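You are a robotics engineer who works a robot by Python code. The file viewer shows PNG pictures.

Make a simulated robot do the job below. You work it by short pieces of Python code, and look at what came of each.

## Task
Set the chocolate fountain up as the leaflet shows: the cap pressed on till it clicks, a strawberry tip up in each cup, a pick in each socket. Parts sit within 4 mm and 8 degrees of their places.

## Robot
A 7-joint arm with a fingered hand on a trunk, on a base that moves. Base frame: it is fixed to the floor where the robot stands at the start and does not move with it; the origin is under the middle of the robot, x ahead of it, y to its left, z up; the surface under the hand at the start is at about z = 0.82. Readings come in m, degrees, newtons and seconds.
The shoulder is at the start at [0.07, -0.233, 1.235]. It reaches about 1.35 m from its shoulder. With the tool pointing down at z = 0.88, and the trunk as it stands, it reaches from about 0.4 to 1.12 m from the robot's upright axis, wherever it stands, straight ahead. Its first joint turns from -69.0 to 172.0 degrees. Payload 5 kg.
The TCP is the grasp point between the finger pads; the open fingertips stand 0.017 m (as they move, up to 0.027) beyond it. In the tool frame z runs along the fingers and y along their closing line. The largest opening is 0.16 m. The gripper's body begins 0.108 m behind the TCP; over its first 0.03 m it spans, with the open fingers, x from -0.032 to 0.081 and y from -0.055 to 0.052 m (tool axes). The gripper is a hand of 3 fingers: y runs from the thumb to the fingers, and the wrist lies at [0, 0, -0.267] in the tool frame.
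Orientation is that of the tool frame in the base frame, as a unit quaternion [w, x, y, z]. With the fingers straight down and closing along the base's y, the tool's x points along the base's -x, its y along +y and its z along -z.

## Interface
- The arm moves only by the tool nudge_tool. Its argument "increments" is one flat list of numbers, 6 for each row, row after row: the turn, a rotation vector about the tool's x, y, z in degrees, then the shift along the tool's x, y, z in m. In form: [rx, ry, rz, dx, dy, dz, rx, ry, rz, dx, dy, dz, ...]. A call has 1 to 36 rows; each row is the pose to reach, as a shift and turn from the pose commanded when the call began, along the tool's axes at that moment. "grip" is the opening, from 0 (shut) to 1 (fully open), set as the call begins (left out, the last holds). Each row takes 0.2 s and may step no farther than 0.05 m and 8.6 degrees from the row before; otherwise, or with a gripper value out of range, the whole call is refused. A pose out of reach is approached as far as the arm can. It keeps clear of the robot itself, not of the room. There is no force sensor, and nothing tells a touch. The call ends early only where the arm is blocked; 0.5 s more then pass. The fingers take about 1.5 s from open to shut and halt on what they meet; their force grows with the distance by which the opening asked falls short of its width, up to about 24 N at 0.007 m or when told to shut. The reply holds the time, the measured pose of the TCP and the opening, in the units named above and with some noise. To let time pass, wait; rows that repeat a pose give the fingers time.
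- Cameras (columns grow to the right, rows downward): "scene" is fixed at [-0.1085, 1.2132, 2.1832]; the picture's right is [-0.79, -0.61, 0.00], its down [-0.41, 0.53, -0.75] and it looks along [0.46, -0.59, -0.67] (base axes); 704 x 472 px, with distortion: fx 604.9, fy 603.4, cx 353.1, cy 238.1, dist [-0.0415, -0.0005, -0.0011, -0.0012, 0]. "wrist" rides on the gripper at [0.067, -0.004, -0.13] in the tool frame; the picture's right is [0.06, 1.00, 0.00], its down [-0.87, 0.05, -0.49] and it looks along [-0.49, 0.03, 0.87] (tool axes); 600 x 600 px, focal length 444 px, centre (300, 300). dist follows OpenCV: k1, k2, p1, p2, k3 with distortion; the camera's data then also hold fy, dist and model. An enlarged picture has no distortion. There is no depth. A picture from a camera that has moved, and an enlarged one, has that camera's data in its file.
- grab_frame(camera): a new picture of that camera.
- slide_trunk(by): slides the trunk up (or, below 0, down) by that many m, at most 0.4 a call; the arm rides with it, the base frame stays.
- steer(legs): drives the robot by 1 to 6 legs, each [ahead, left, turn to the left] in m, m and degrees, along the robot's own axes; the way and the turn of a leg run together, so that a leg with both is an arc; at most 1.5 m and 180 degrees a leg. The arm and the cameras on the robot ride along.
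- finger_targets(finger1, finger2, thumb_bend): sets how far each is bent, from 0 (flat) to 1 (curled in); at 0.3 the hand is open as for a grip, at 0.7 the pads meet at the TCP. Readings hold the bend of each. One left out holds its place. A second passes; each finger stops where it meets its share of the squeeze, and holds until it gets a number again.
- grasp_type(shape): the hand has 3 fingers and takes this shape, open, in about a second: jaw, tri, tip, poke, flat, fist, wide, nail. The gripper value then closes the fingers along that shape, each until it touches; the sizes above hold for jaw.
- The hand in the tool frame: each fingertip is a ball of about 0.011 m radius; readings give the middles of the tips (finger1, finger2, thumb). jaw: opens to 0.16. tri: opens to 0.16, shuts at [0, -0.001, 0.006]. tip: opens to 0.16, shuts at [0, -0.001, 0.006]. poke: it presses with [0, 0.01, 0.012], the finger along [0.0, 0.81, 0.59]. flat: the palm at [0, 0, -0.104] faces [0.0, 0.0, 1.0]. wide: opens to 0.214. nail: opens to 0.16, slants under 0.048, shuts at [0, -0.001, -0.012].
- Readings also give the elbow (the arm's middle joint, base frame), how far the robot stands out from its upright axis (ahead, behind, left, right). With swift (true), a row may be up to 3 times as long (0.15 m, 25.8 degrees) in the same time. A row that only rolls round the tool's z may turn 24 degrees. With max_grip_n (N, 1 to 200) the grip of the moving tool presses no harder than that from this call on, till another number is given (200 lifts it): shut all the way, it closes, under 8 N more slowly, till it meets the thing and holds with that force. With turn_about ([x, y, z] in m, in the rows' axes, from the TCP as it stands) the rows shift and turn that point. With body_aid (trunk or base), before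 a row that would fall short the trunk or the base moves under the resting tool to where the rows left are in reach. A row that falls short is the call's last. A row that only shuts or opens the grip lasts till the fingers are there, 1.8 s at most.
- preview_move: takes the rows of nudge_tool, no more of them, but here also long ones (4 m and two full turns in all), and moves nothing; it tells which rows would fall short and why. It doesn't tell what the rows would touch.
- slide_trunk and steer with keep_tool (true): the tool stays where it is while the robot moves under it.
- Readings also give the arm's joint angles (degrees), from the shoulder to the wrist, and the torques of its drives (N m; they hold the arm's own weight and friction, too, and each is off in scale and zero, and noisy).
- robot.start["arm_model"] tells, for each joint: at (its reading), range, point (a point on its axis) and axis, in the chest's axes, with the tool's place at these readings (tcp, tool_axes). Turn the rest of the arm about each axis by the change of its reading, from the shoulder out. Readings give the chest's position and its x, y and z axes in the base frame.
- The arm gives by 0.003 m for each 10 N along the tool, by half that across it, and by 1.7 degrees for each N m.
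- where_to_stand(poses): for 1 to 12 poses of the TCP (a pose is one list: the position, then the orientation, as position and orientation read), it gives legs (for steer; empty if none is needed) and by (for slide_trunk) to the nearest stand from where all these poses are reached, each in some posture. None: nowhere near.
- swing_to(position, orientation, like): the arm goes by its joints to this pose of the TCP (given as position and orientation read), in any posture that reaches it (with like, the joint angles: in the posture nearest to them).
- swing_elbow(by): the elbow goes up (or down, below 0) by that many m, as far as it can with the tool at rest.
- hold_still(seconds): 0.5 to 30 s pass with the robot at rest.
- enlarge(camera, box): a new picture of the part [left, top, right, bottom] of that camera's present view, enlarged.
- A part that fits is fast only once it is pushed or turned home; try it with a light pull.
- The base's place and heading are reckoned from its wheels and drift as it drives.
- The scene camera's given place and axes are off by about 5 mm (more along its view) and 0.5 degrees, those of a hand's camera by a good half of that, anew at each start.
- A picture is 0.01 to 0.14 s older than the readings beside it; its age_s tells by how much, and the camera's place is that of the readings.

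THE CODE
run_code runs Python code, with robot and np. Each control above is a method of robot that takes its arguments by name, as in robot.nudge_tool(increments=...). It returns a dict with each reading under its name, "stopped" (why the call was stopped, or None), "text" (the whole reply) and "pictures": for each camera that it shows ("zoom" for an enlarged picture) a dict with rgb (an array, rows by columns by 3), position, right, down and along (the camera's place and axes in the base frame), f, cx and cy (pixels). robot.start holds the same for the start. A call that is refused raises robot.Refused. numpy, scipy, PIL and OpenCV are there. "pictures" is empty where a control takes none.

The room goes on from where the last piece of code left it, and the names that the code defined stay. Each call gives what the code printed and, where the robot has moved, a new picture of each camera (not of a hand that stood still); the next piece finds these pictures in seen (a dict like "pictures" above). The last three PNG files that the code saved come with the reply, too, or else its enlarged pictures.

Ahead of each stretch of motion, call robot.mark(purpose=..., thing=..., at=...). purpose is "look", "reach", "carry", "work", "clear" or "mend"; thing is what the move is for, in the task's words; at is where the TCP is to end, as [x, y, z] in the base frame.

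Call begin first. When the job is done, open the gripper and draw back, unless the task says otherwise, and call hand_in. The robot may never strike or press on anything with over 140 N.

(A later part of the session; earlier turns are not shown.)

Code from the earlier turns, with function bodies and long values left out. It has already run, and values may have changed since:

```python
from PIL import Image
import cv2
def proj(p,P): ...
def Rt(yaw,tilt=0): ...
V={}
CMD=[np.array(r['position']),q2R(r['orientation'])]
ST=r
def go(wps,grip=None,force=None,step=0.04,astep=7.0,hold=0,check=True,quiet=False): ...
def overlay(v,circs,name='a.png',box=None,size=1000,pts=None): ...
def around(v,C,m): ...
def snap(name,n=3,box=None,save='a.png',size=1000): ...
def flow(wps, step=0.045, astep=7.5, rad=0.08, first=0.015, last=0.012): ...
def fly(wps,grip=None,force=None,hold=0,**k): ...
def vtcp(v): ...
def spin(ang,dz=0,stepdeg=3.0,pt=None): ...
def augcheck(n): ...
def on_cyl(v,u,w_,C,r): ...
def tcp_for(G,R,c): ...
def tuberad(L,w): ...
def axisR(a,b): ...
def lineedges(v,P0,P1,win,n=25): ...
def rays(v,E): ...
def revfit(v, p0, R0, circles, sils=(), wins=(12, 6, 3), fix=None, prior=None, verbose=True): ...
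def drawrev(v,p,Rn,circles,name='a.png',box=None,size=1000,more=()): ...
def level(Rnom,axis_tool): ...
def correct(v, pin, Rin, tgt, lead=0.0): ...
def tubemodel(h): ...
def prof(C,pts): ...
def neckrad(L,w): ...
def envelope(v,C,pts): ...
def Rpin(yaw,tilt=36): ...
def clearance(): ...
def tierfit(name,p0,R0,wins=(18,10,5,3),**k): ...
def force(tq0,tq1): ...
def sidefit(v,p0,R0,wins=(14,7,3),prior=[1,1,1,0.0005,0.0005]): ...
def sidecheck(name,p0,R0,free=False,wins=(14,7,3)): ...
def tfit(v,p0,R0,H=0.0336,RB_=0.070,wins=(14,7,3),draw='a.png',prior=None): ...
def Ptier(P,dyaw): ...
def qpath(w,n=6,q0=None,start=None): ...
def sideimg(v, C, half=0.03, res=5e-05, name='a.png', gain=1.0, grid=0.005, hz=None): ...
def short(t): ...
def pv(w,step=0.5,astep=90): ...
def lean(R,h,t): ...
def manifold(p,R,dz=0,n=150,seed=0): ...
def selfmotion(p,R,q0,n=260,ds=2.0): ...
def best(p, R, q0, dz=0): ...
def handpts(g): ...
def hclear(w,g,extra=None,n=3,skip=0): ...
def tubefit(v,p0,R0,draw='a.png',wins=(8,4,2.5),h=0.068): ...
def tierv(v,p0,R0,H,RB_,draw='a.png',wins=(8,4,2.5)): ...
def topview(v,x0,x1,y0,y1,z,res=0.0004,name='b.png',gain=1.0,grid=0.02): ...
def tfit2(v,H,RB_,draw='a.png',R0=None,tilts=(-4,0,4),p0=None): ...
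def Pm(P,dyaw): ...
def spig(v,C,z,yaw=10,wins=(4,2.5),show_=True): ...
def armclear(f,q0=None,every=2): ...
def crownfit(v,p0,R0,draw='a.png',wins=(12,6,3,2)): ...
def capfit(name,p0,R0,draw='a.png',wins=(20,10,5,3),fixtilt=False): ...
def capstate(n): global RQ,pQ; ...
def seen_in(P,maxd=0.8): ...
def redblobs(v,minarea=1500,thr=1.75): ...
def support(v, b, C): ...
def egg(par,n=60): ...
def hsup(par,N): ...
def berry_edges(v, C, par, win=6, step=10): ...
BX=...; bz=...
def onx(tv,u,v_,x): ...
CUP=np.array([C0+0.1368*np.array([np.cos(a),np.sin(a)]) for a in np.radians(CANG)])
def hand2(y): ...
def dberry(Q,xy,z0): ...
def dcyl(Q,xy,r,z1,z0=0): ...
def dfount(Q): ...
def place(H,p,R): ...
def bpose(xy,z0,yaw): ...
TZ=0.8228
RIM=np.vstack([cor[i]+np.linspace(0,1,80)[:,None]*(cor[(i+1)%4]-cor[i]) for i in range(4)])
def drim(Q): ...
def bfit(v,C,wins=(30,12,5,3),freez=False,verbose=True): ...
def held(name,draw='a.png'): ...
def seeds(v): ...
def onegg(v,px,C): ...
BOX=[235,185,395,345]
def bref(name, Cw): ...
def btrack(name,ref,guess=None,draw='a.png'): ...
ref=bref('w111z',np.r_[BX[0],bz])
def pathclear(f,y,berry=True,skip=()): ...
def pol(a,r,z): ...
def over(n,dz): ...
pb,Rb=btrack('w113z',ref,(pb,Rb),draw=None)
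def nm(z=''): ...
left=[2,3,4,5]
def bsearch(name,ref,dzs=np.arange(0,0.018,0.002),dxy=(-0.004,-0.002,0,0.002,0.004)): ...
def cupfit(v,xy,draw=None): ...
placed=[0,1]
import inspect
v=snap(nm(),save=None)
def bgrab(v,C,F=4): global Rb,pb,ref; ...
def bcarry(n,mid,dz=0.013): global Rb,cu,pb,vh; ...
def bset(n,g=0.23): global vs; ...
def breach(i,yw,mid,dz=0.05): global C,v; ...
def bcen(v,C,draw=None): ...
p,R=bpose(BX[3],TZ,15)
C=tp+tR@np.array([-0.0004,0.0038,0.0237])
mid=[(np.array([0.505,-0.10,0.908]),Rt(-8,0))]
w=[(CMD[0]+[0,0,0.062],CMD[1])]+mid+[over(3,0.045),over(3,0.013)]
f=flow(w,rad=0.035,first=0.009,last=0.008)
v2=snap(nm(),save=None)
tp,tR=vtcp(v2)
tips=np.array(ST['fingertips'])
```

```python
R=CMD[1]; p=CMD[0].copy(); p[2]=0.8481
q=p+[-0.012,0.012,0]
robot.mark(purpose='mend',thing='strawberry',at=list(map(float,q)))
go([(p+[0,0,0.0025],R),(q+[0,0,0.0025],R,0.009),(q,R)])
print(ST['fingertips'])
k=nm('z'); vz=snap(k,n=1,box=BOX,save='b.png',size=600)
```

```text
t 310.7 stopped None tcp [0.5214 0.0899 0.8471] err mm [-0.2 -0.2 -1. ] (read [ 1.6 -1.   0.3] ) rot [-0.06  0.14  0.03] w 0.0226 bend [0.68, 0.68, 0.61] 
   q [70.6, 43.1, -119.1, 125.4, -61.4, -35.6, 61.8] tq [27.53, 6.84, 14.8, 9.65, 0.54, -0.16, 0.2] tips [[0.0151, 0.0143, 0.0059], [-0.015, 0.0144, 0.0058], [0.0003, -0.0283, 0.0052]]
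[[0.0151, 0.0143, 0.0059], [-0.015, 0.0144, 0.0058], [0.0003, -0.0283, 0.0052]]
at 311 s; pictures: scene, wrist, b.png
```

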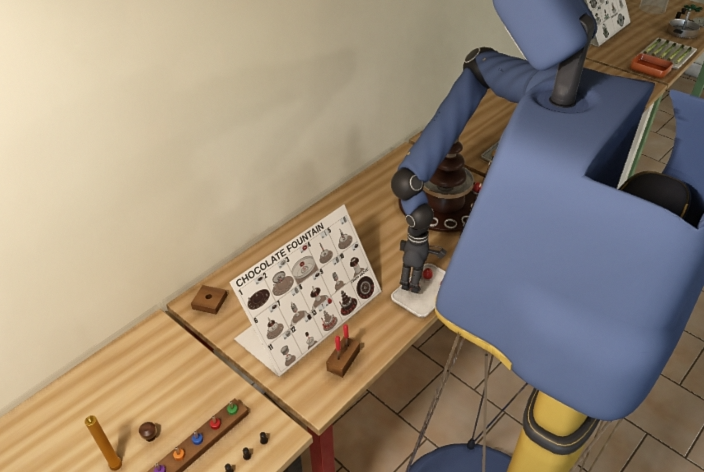

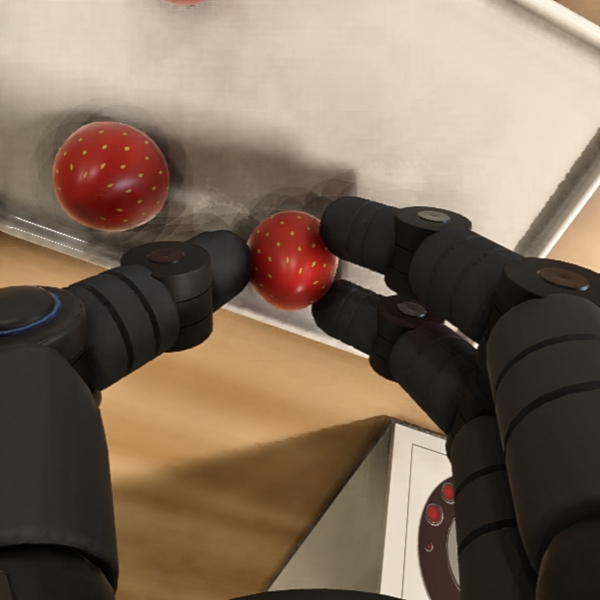

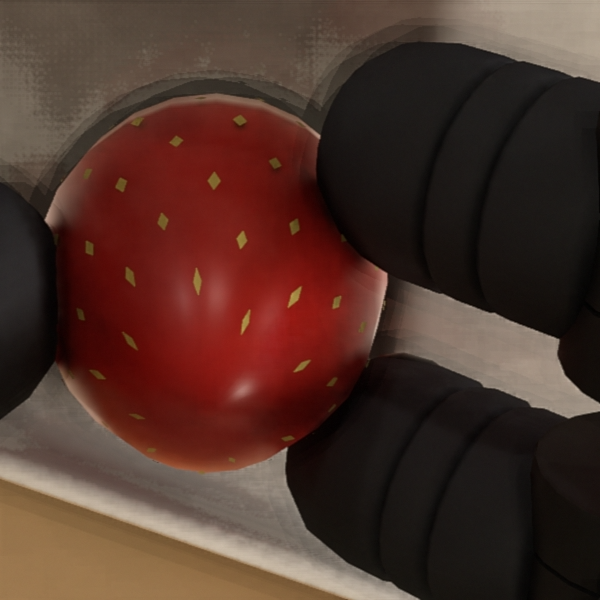

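```python
R=CMD[1]; p=CMD[0].copy(); q=p+R[:,1]*(-0.0058); q[2]=0.8440
print(drim(place(hand2(0.0305),q,R)), dberry(place(hand2(0.0305),q,R),BX[4],TZ))
go([(p,R),(p,R),(q,R)],grip=0.23)
v=snap(nm(),save=None); tp,tR=vtcp(v); P,req=bcen(v,np.r_[(tp+tR@[0,0.003,0])[:2],bz],'a.png'); print(P,req,tR.T@(P-tp))
```

```text
0.010394660961644646 0.0057626607601447034
t 312.5 stopped None tcp [0.5239 0.085  0.8441] err mm [0.8 0.4 0.1] (read [ 0.  -0.2 -2.2] ) rot [-0.08 -0.06 -0.03] w 0.0377 bend [0.61, 0.61, 0.61] 
   q [70.3, 43.7, -119.1, 124.9, -60.7, -35.6, 60.4] tq [28.28, 7.7, 14.84, 9.65, 0.42, -0.32, 0.15] tips [[0.0146, 0.0283, 0.0054], [-0.0143, 0.0289, 0.0058], [0.0, -0.0296, 0.0045]]
[0.5225 0.0866 0.8399] 0.016049435481494435 [0.0009 0.002  0.0042]
at 313 s; pictures: scene, wrist, a.png
```

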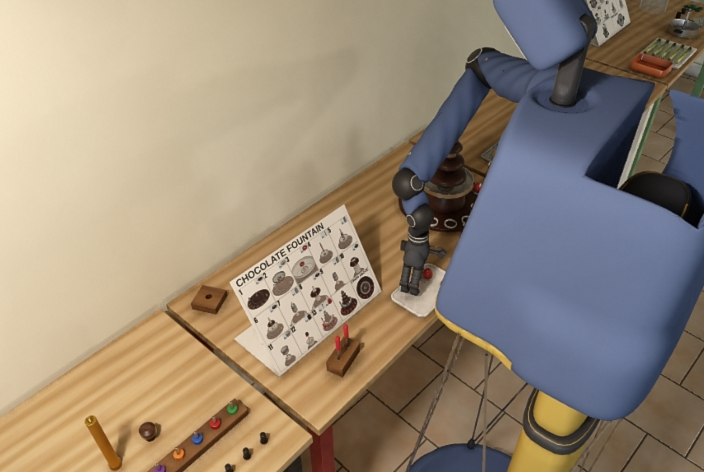

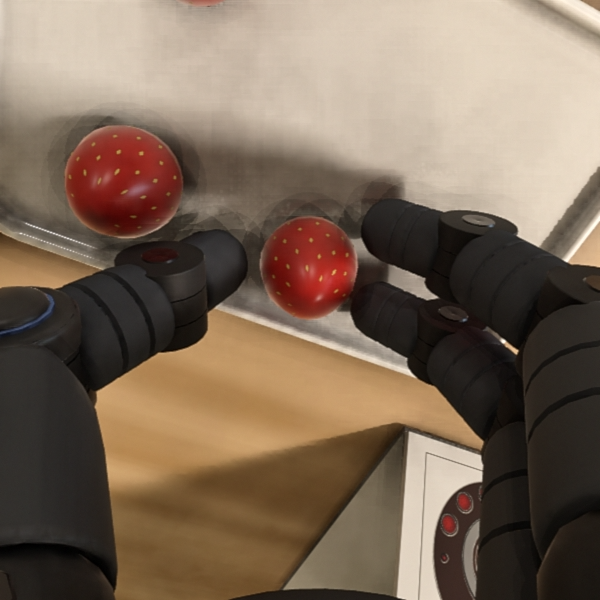

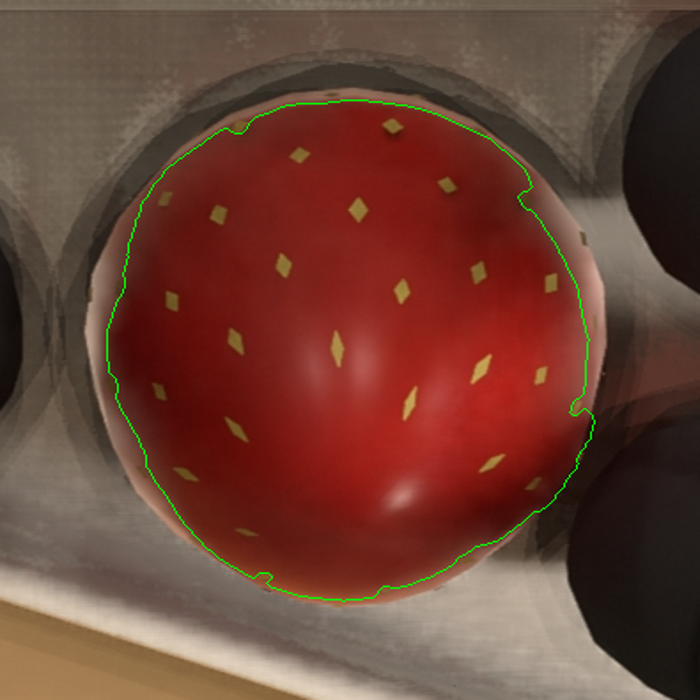

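```python
def bclose(F=4):
    global ref,pb,Rb
    go([(CMD[0],CMD[1])],grip=0,force=F,hold=4)
    assert 0.017<ST['width']<0.030, ST['width']
    k=nm('z'); vv=snap(k,n=1,box=BOX,save=None); tp,tR=vtcp(vv)
    tips=np.array(ST['fingertips']); pb=np.array([0.0,(tips[0,1]+tips[1,1])/4+tips[2,1]/2+0.0032,0.0040])
    Cw=tp+tR@pb; px=seeds(vv); M=onegg(vv,px,Cw); ok=~np.isnan(M[:,0]); ref=dict(M=M[ok],p=pb,R=tR.T); Rb=tR.T; print('held',pb.round(4),len(ref['M']),tips)
    Image.fromarray(vv['rgb']).save('b.png')
robot.mark(purpose='reach',thing='strawberry',at=list(map(float,CMD[0])))
bclose()
mid=[(np.array([0.505,-0.10,0.908]),Rt(-8,0))]
w=[(CMD[0]+[0,0,0.062],CMD[1])]+mid+[over(3,0.045),over(3,0.013)]
f=flow(w,rad=0.035,first=0.009,last=0.008); print(len(f),pathclear(f,0.023))
```

```text
t 314.1 stopped None tcp [0.5238 0.0851 0.8441] err mm [0.7 0.6 0.1] (read [-0.1 -0.  -2.1] ) rot [-0.07 -0.06 -0.05] w 0.0262 bend [0.64, 0.64, 0.64] 
   q [70.2, 43.7, -119.1, 124.9, -60.7, -35.6, 60.4] tq [28.58, 8.77, 15.05, 9.59, 0.4, -0.19, 0.14] tips [[0.0155, 0.0226, 0.0065], [-0.0155, 0.023, 0.0055], [-0.0002, -0.0228, 0.0043]]
held [0.     0.0032 0.004 ] 24 [[ 0.0155  0.0226  0.0065]
 [-0.0155  0.023   0.0055]
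 [-0.0002 -0.0228  0.0043]]
13 [13 23 30 20 27 50 76 91 67 39 15  9  9]
at 314 s; pictures: scene, wrist, b.png
```

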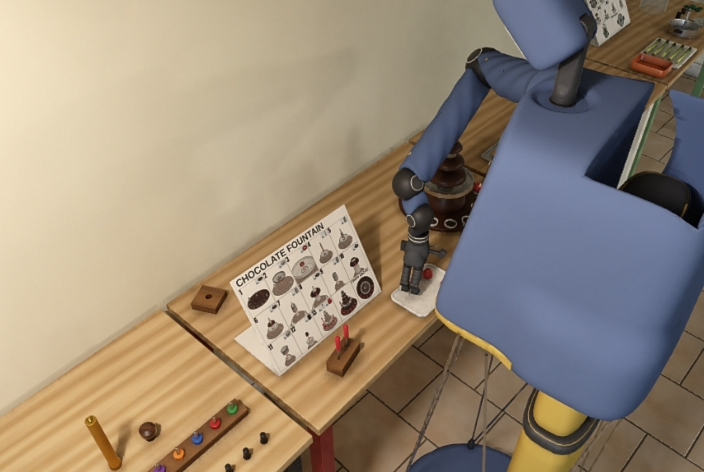

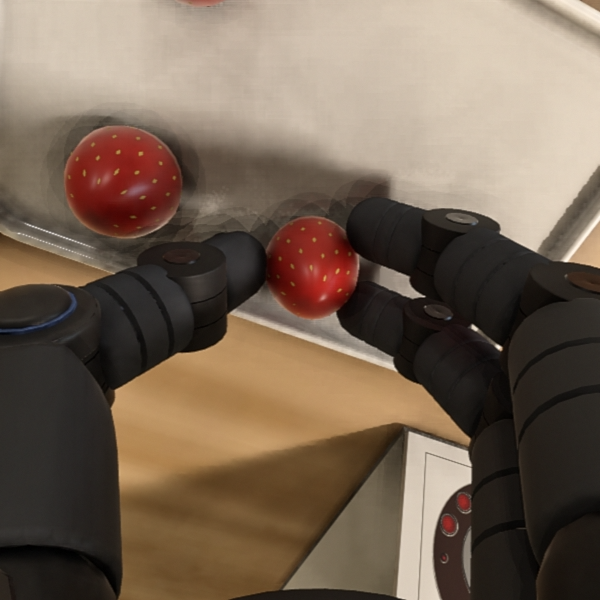

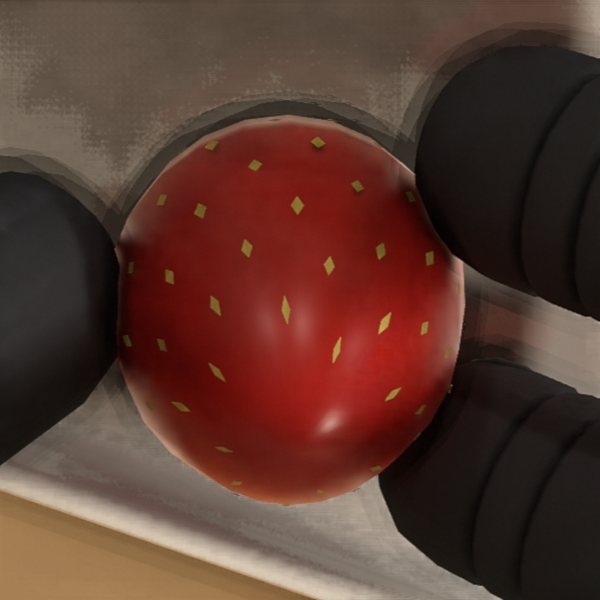

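```python
bcarry(3,mid)
```

```text
13 [13 23 30 20 27 50 76 91 67 39 15  9  9]
t 317.7 stopped None tcp [ 0.5406 -0.2809  0.865 ] err mm [ 0.5  1.3 -1.6] (read [ 0.8 -0.  -1.4] ) rot [-0.05 -0.16 -0.02] w 0.0235 bend [0.64, 0.64, 0.65] 
   q [77.5, 81.1, -120.7, 113.8, -50.0, -18.3, 56.8] tq [13.6, 11.68, 17.03, 5.0, 0.31, -0.17, 0.13] tips [[0.0155, 0.0226, 0.0065], [-0.0155, 0.023, 0.0055], [-0.0001, -0.0241, 0.0049]]
 seeds 22 / 24 rms 0.21 in hand [-0.0001  0.0025  0.005 ] moved mm [-0.1 -0.7  1. ] centre [ 0.5419 -0.2788  0.86  ] tilt 2.1 [-0.029 -0.022]
pb2 [-0.0001  0.0025  0.005 ]
cup [ 0.5422 -0.2783  0.8325] 59
berry - cup mm [-0.3 -0.5 28. ]
at 318 s; pictures: scene, wrist, b.png, a.png
```

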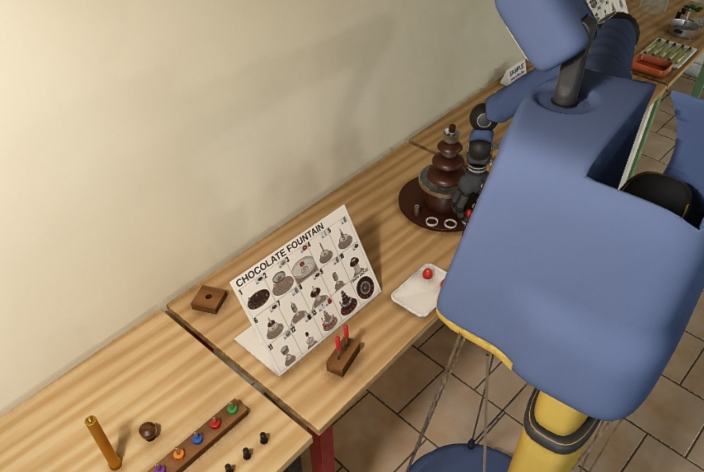

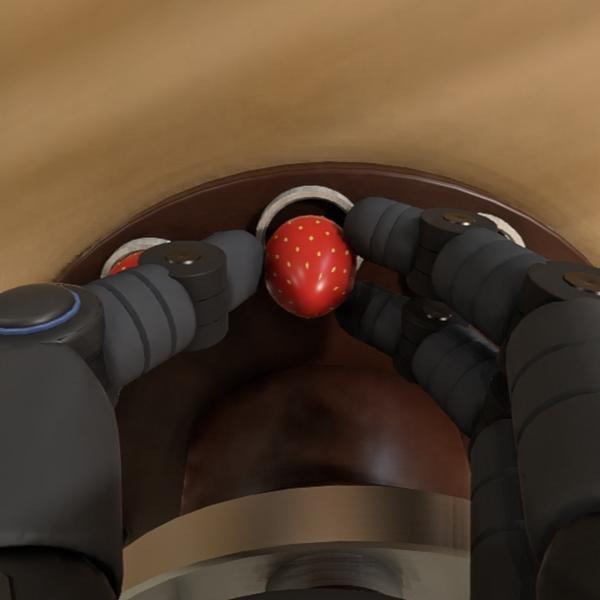

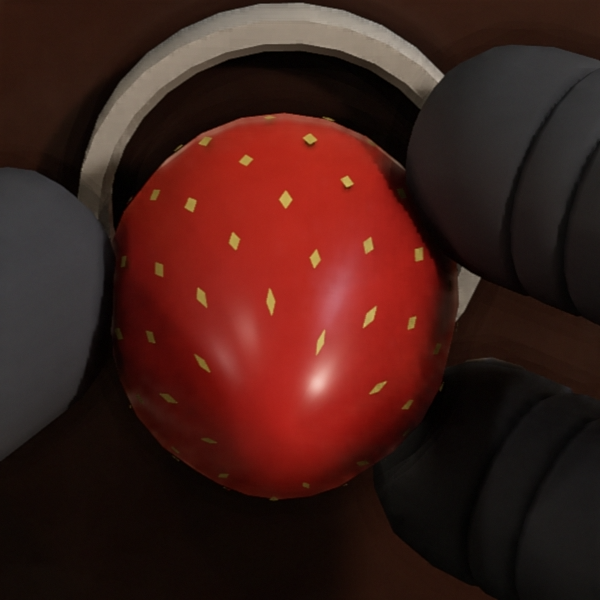

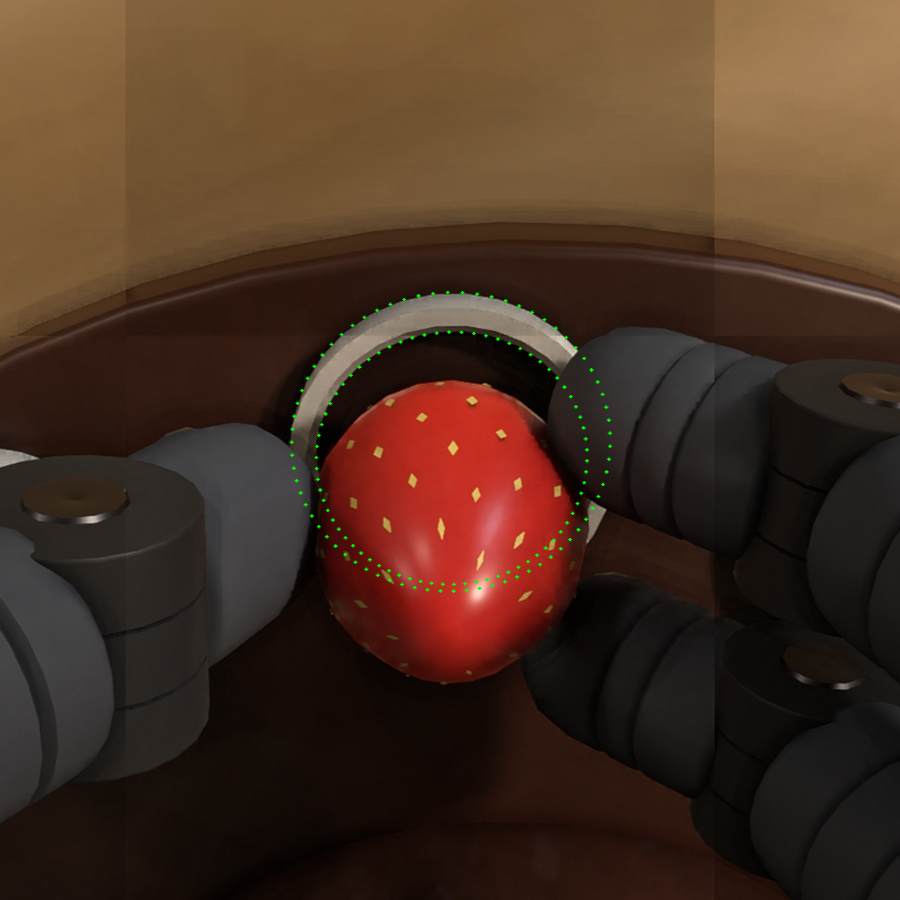

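```python
def bset(n,dt,g=0.23):
    global vs
    R=CMD[1]; p=CMD[0]+R@np.array(dt)
    go([(p+[0,0,0.003],R,0.010),(p,R)])
    robot.mark(purpose='clear',thing='strawberry',at=list(map(float,p+[0,0,0.05])))
    go([(p,R)],grip=g,hold=1)
    placed.append(n)
    vs=snap(nm(),save=None); tp,tR=vtcp(vs); c2=cupfit(vs,CUP[n])
    overlay(vs,[(c2,0.0212),(c2+[0,0,0.012],0.0167)],'a.png',box=around(vs,c2+[0,0,0.01],0.05),size=800)
    k=nm('z'); vz=snap(k,n=1,box=BOX,save=None)
    g=bsearch(k,ref,dzs=np.arange(-0.002,0.008,0.001),dxy=np.arange(-0.003,0.0031,0.001)); print(g)
    p2,R2=btrack(k,ref,guess=(g[1],ref['R']),draw=None); print('berry-cup (tool axes)',(tR.T@(tp+tR@p2-c2)*1000).round(1))
bset(3,[-0.0005,-0.0003,0.0094])
```

```text
t 318.5 stopped None tcp [ 0.5407 -0.282   0.857 ] err mm [ 0.3  0.7 -0.2] (read [ 1.2  1.7 -0.1] ) rot [ 0.2  -0.05  0.01] w 0.0235 bend [0.64, 0.64, 0.65] 
   q [76.7, 80.6, -120.8, 113.0, -48.9, -18.0, 56.3] tq [10.29, 12.62, 14.6, 4.21, -0.3, -0.28, 0.13] tips [[0.0148, 0.0224, 0.0065], [-0.0155, 0.023, 0.0055], [-0.0001, -0.0241, 0.0049]]
t 319.8 stopped None tcp [ 0.54   -0.2823  0.8567] err mm [-0.4  0.4 -0.5] (read [ 1.4 -0.4 -0.7] ) rot [ 0.05 -0.17 -0.05] w 0.0383 bend [0.6, 0.61, 0.6] 
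   q [76.6, 80.5, -120.8, 112.9, -48.9, -18.2, 56.4] tq [13.75, 12.45, 16.75, 5.32, 0.32, -0.31, 0.19] tips [[0.0142, 0.0303, 0.006], [-0.015, 0.0287, 0.0062], [-0.0007, -0.0306, 0.0049]]
cup [ 0.5422 -0.2792  0.8325] 69
(np.float64(22.09774546912003), array([0.    , 0.0032, 0.009 ]))
 seeds 23 / 24 rms 0.98 in hand [0.0014 0.003  0.0054] moved mm [ 1.4 -0.2  1.4] centre [ 0.5403 -0.279   0.8513] tilt 1.2 [-0.015 -0.013]
berry-cup (tool axes) [  1.7  -0.8 -18.8]
at 320 s; pictures: scene, wrist, a.png
```

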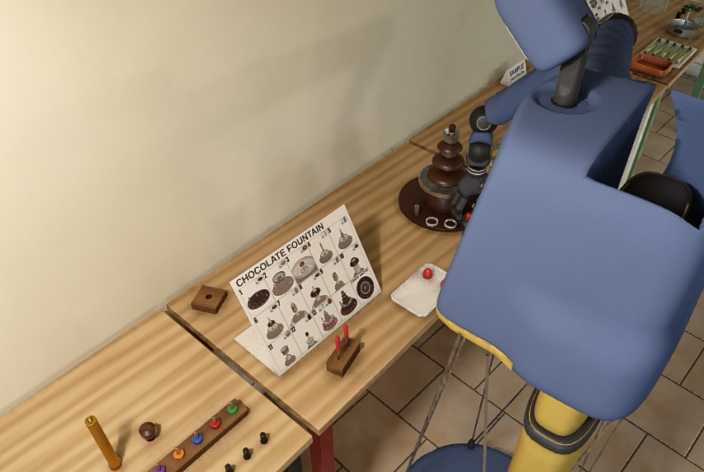

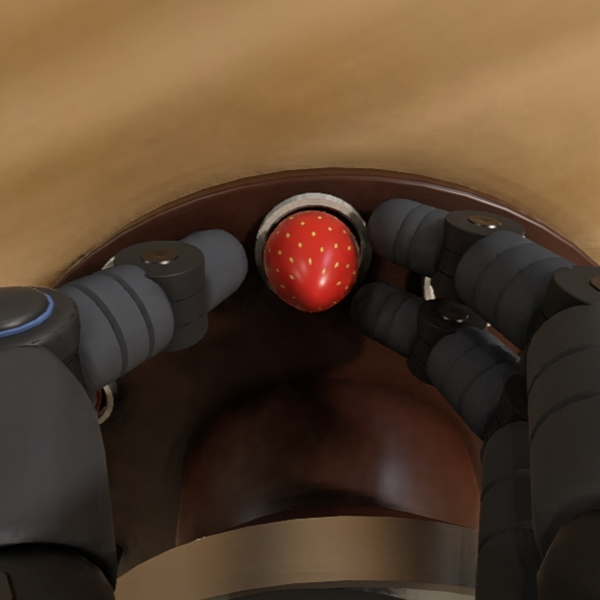

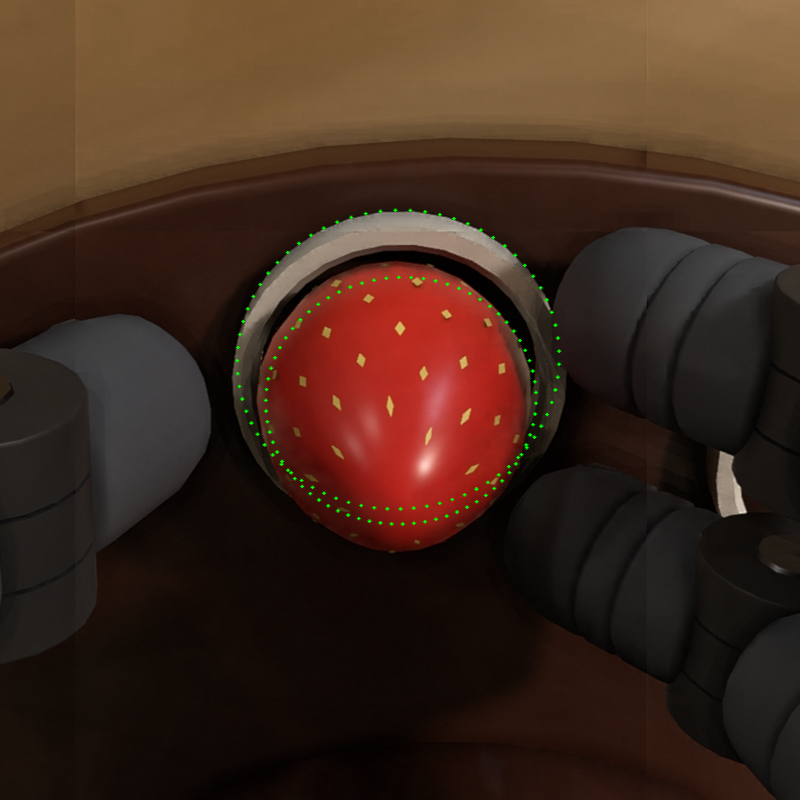

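```python
for i in (5,4):
    for yw in (-45,-35,-28,-20,-10,0):
        p,R=bpose(BX[i],TZ,yw); out=[]
        for y in (0.030,0.023):
            T=p+np.array([[0.015,y,0.006],[-0.015,y,0.006],[0,-y,0.005]])@R.T
            out.append((np.hypot(T[:,0:1]-RIM[:,0],T[:,1:2]-RIM[:,1]).min(1)*1000).round(0))
        print(i,yw,out, round(dberry(place(hand2(0.03),p,R),BX[9-i],TZ)*1000))
print(RIM[[0,80,160,240]])
```

```text
5 -45 [array([29., 52.,  1.]), array([24., 47.,  5.])] 11
5 -35 [array([24., 49.,  5.]), array([20., 46.,  9.])] 18
5 -28 [array([20., 47.,  9.]), array([17., 44., 12.])] 21
5 -20 [array([16., 44., 13.]), array([14., 42., 15.])] 25
5 -10 [array([11., 40., 19.]), array([10., 40., 19.])] 31
5 0 [array([ 6., 36., 19.]), array([ 6., 36., 24.])] 36
4 -45 [array([29.,  7., 25.]), array([34., 11., 30.])] 27
4 -35 [array([35.,  9., 22.]), array([38., 13., 28.])] 33
4 -28 [array([38., 11., 20.]), array([41., 14., 26.])] 37
4 -20 [array([43., 14., 18.]), array([45., 16., 25.])] 41
4 -10 [array([48., 18., 17.]), array([49., 19., 24.])] 35
4 0 [array([52., 23., 17.]), array([52., 22., 24.])] 30
[[ 0.5585  0.1685]
 [ 0.5465 -0.0285]
 [ 0.4195 -0.0205]
 [ 0.4315  0.1765]]
at 320 s; pictures: none, as the robot has not moved
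```

```python
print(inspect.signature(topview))
vv=V['w127']
for i in (5,):
    P,req=bcen(vv,np.r_[BX[i],bz]); print(i,P,req)
    C5,n=bfit(vv,np.r_[BX[i],bz],wins=(10,5,3)); print(C5,n)
for k in ('w133',):
    P,req=bcen(V[k],np.r_[BX[4],bz]); print(4,P,req); C4,n=bfit(V[k],np.r_[BX[4],bz],wins=(10,5,3)); print(C4,n)
def ortho(v,c,half,z,res=0.0001,name='a.png',grid=0.005):
    xs=np.arange(c[0]+half,c[0]-half,-res); ys=np.arange(c[1]+half,c[1]-half,-res); Y,X=np.meshgrid(ys,xs)
    px=proj(v,np.c_[X.ravel(),Y.ravel(),np.full(X.size,z)])-0.5
    im=cv2.remap(v['rgb'],px[:,0].reshape(X.shape).astype(np.float32),px[:,1].reshape(X.shape).astype(np.float32),cv2.INTER_CUBIC).copy()
    for g in np.arange(np.ceil(xs.min()/grid),np.floor(xs.max()/grid)+1)*grid:
        r=int(round((xs[0]-g)/res)); im[min(r,len(xs)-1),::8]=(0,255,0); cv2.putText(im,'%.3f'%g,(2,r-2),0,0.4,(0,120,0),1)
    for g in np.arange(np.ceil(ys.min()/grid),np.floor(ys.max()/grid)+1)*grid:
        r=int(round((ys[0]-g)/res)); im[::8,min(r,len(ys)-1)]=(0,255,0); cv2.putText(im,'%.3f'%g,(r+2,10),0,0.35,(0,120,0),1)
    Image.fromarray(im).save(name)
ortho(vv,(0.44,0.035),0.045,0.8303)
```

```text
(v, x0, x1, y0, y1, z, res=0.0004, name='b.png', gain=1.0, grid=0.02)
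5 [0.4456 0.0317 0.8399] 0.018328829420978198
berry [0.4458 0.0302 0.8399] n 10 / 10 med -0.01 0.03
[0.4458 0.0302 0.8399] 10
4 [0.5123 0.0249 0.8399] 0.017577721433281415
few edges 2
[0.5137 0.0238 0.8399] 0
at 320 s; pictures: a.png
```

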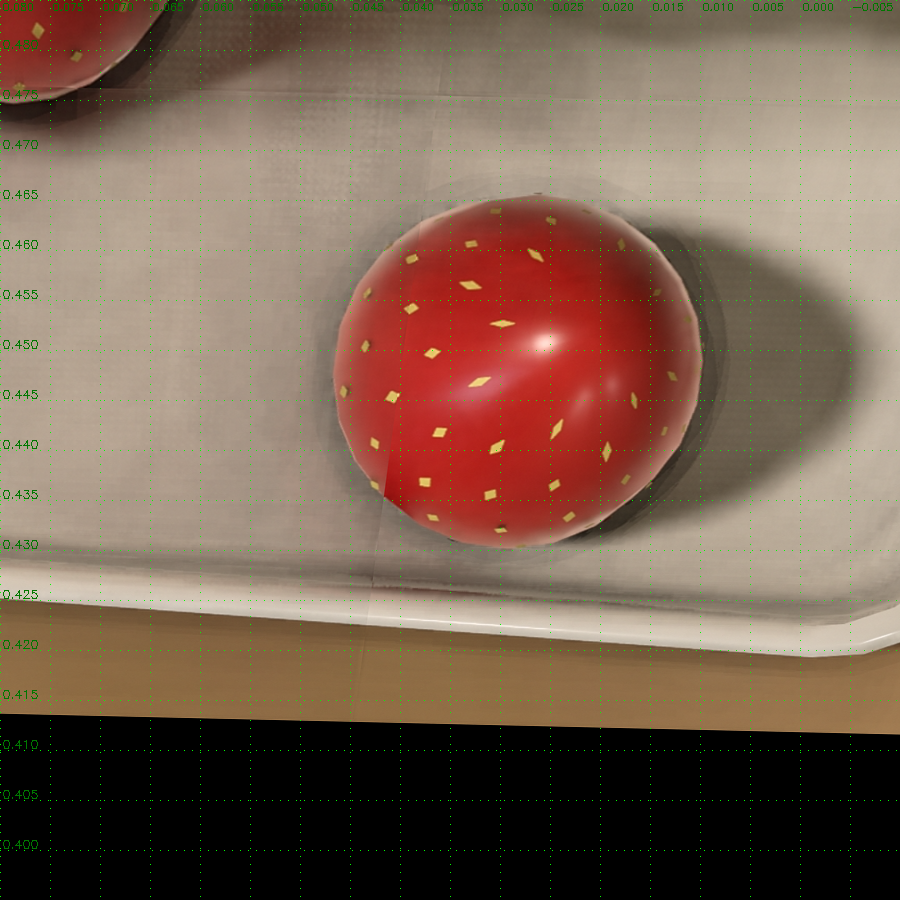

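```python
BX[5]=np.array([0.4458,0.0302]) if isinstance(BX,np.ndarray) else np.array([0.4458,0.0302])
def breach(i,yw,mid,dz=0.05):
    global v,C
    p,R=bpose(BX[i],TZ,yw)
    w=[(CMD[0]+[0,0,dz],CMD[1])]+mid+[(p+[0,0,0.06],R),(p+[0,0,0.020],R)]
    f=flow(w,rad=0.035,first=0.012,last=0.008); c=pathclear(f,0.0295,berry=False); print(len(f),c); assert c.min()>=0
    robot.mark(purpose='reach',thing='strawberry',at=list(map(float,p)))
    fly(w,grip=0.23 if ST['width']<0.034 else None,rad=0.035,first=0.012,last=0.008)
    v=snap(nm(),save=None); tp,tR=vtcp(v); P,req=bcen(v,np.r_[BX[i],bz],'b.png'); C=P+tR@[-0.0023,0,0]; print('in tool',tR.T@(C-tp),req)
    overlay(v,[(C-[0,0,0.005],0.0167)],box=around(v,C,0.06),size=800)
breach(5,-19,[])
```

```text
12 [ 5 13 25 43 74 90 64 42 28 24 14  9]
t 322.7 stopped None tcp [0.446  0.0282 0.8619] err mm [ 1.1  0.8 -1.9] (read [ 2.2 -0.2 -1.2] ) rot [-0.15 -0.28 -0.02] w 0.0377 bend [0.61, 0.61, 0.6] 
   q [68.0, 53.0, -121.3, 133.0, -59.0, -42.3, 90.7] tq [22.18, 11.52, 12.97, 11.36, 0.45, -0.28, 0.18] tips [[0.015, 0.029, 0.0059], [-0.015, 0.0287, 0.0062], [-0.0007, -0.0306, 0.0049]]
in tool [0.0007 0.0017 0.0221] 0.015561898754620376
at 323 s; pictures: scene, wrist, b.png, a.png
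```

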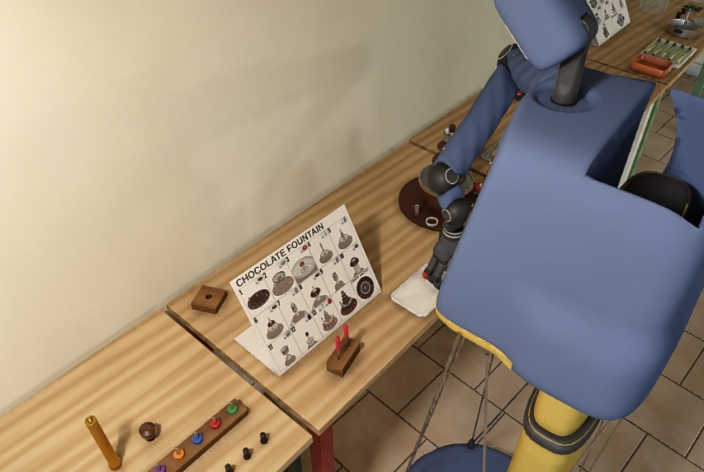

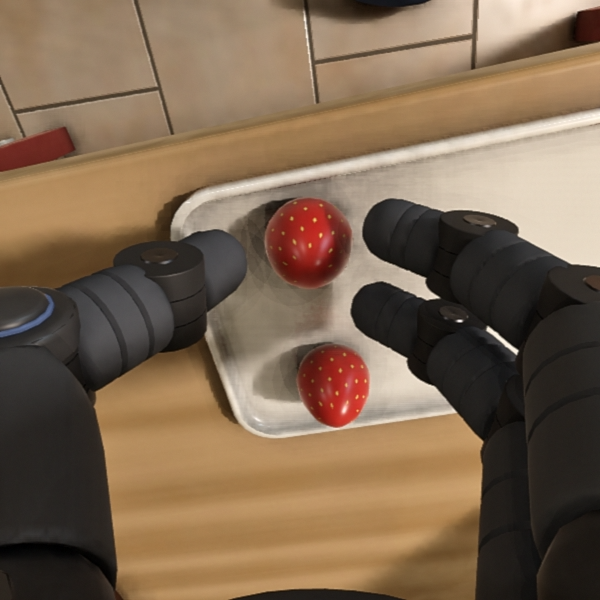

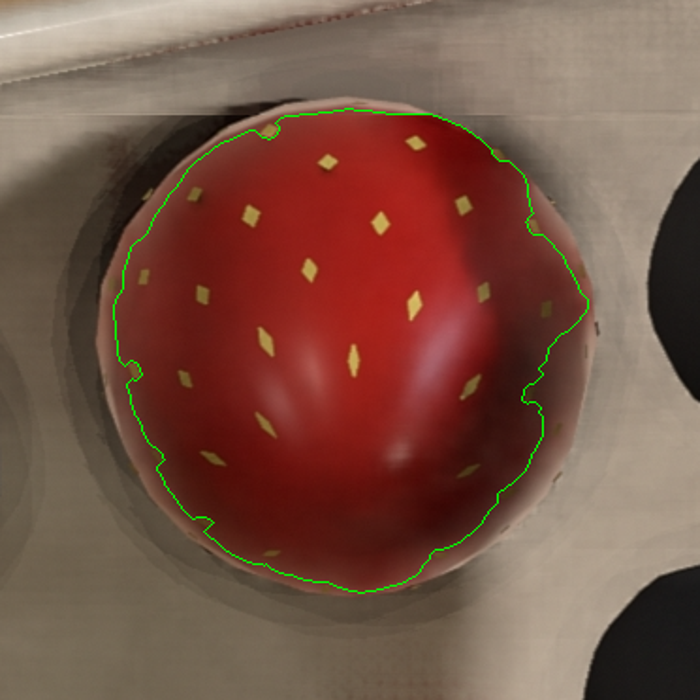

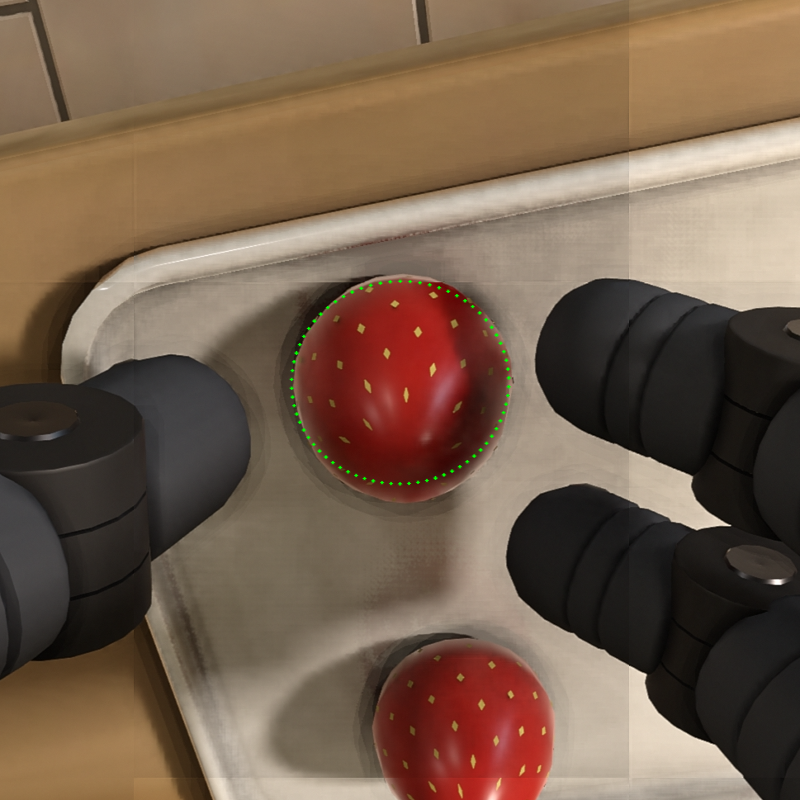

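```python
R=CMD[1]; p=CMD[0]+R@np.array([-0.0014,0.0,0.0194]); tq0=ST['joint torques'] if 'joint torques' in ST else None
print([k for k in ST if k not in('text','pictures')])
go([(p+[0,0,0.005],R,0.014),(p,R)])
```

```text
['stopped', 'time', 'position', 'orientation', 'width', 'shape', 'bend', 'fingertips', 'joint angles', 'joint torques', 'elbow', "joints allow a turn about the tool's z of", 'trunk travel left (down, up)', 'robot x, y, heading', 'stands out', 'chest position', 'chest axes']
t 323.6 stopped None tcp [0.4466 0.0266 0.8431] err mm [ 0.4 -0.3 -1.3] (read [ 0.8  2.2 -0.8] ) rot [-0.05 -0.25 -0.03] w 0.0377 bend [0.61, 0.61, 0.6] 
   q [66.2, 52.9, -121.1, 130.9, -56.8, -42.8, 87.9] tq [21.97, 12.65, 12.72, 11.21, 0.47, -0.3, 0.12] tips [[0.015, 0.029, 0.0059], [-0.015, 0.0287, 0.0062], [-0.0007, -0.0306, 0.0049]]
at 324 s; pictures: scene, wrist
```

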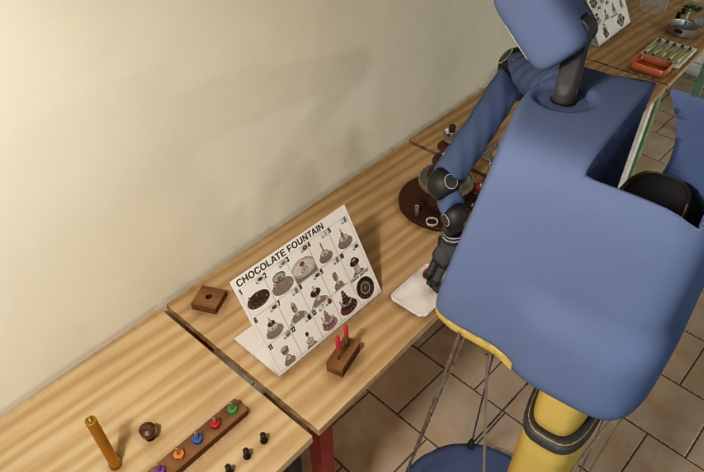

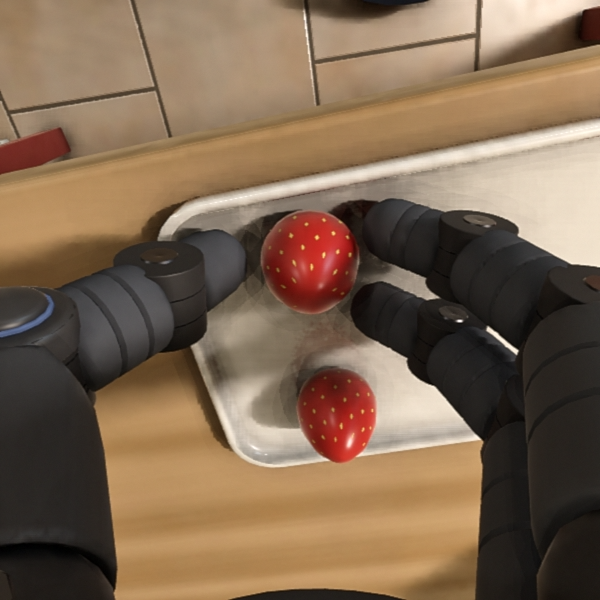

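```python
bclose(); left.remove(5)
mid=[(np.array([0.50,-0.10,0.908]),Rt(-38,0))]
w=[(CMD[0]+[0,0,0.062],CMD[1])]+mid+[over(4,0.045),over(4,0.013)]
f=flow(w,rad=0.035,first=0.009,last=0.008); print(len(f),pathclear(f,0.023))
```

```text
t 325.2 stopped None tcp [0.4467 0.0263 0.8432] err mm [ 0.6 -0.6 -1.2] (read [ 0.9  2.  -0.6] ) rot [-0.04 -0.27 -0.05] w 0.0244 bend [0.64, 0.65, 0.64] 
   q [66.2, 53.0, -121.1, 130.9, -56.8, -42.8, 87.8] tq [21.63, 11.18, 12.38, 10.89, 0.36, -0.2, 0.26] tips [[0.0154, 0.0237, 0.0067], [-0.0157, 0.0207, 0.0064], [-0.0001, -0.0241, 0.0044]]
held [0.     0.0022 0.004 ] 20 [[ 0.0154  0.0237  0.0067]
 [-0.0157  0.0207  0.0064]
 [-0.0001 -0.0241  0.0044]]
11 [24 30 36 42 56 79 94 52 18 10 10]
at 325 s; pictures: scene, wrist, b.png
```

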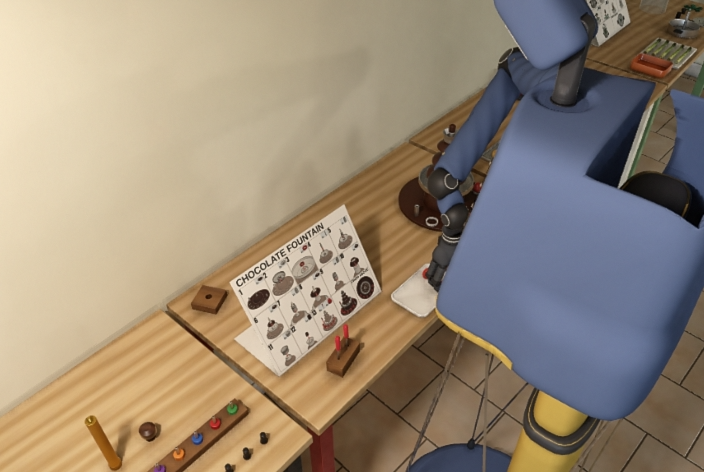

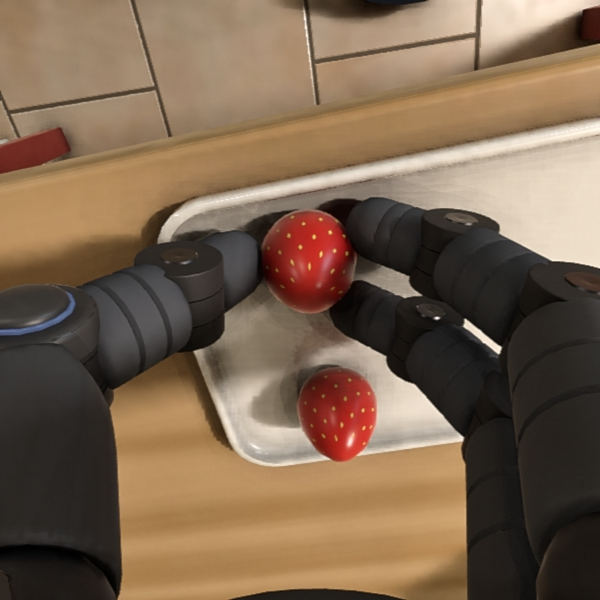

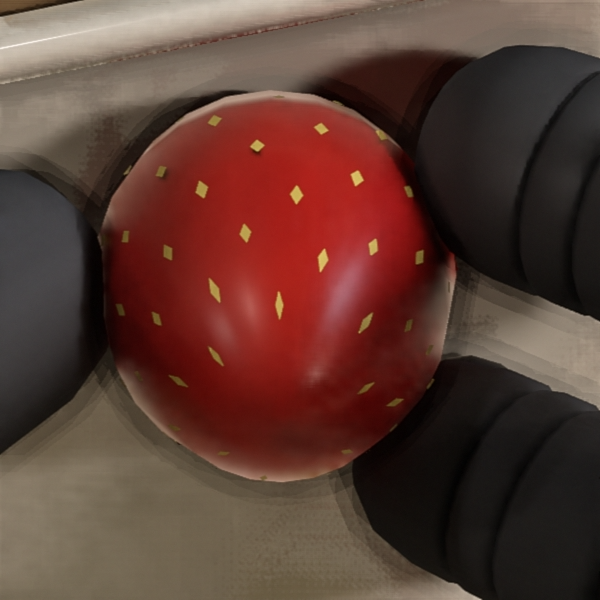

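```python
k=[k for k in V if k.endswith('z')][-1]; vv=V[k]; tp,tR=vtcp(vv); pb=np.array([0.0016,0.0023,0.0044])
M=onegg(vv,seeds(vv),tp+tR@pb); ok=~np.isnan(M[:,0]); ref=dict(M=M[ok],p=pb,R=tR.T); print(len(ref['M']))
bcarry(4,mid,dz=0.011)
```

```text
21
12 [24 29 36 40 52 67 96 79 39 12  8  8]
t 328.0 stopped None tcp [ 0.5787 -0.23    0.8639] err mm [ 0.4 -0.1 -1.1] (read [ 0.4 -0.8  0.3] ) rot [-0.01  0.02 -0.14] w 0.0002 bend [0.71, 0.71, 0.7] 
   q [75.6, 75.0, -117.3, 113.6, -52.5, -19.2, 90.5] tq [16.99, 12.3, 17.26, 5.05, 0.39, -0.33, 0.16] tips [[0.0149, 0.0072, 0.0048], [-0.0146, 0.0068, 0.0054], [-0.0008, -0.007, 0.0034]]
Traceback (most recent call last):
  File "code210", line 4, in <module>
    bcarry(4,mid,dz=0.011)
    ~~~~~~^^^^^^^^^^^^^^^^
  File "code191", line 8, in bcarry
    k=nm('z'); vz=snap(k,n=1,box=BOX,save='b.png',size=600); pb2,Rb=btrack(k,ref,draw=None)
                                                                    ~~~~~~^^^^^^^^^^^^^^^^^
  File "code177", line 26, in btrack
    U=pr(x,ref['M']); d=np.linalg.norm(U[:,None]-px[None],axis=2); j=d.argmin(1); ok=d.min(1)<th
                                                                     ~~~~~~~~^^^
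ValueError: attempt to get argmin of an empty sequence
at 328 s; pictures: scene, wrist, b.png
```

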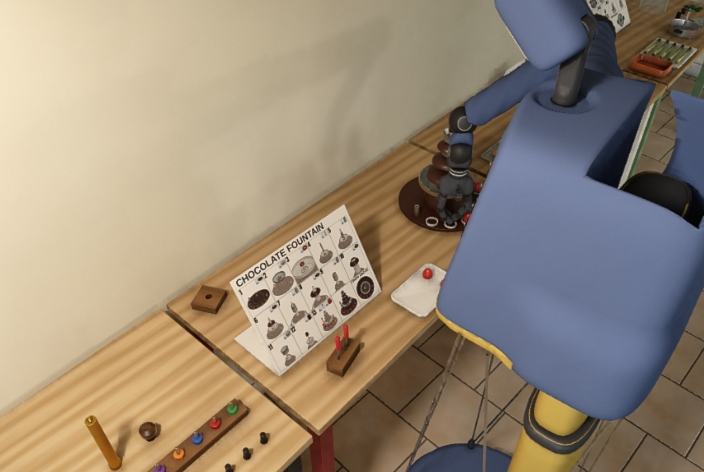

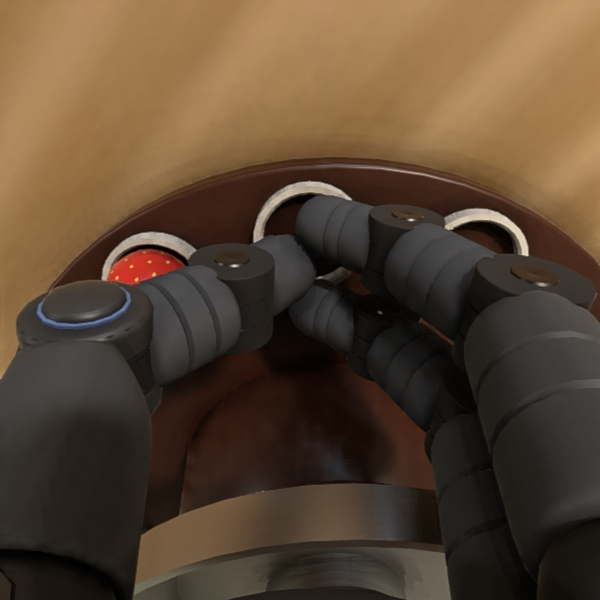

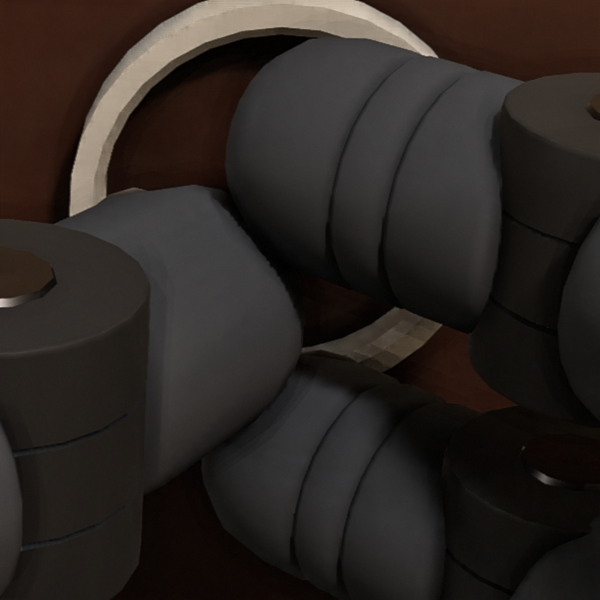

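```python
z=robot.enlarge(camera='scene',box=[370,170,520,330])['pictures']['zoom']; Image.fromarray(z['rgb']).resize((z['rgb'].shape[1]*2,z['rgb'].shape[0]*2),Image.LANCZOS).save('a.png')
z=robot.enlarge(camera='scene',box=[320,280,704,472])['pictures']['zoom']; Image.fromarray(z['rgb']).resize((z['rgb'].shape[1]*2,z['rgb'].shape[0]*2),Image.LANCZOS).save('b.png')
print(ST['time'])
```

```text
328.0
at 328 s; pictures: a.png, b.png
```

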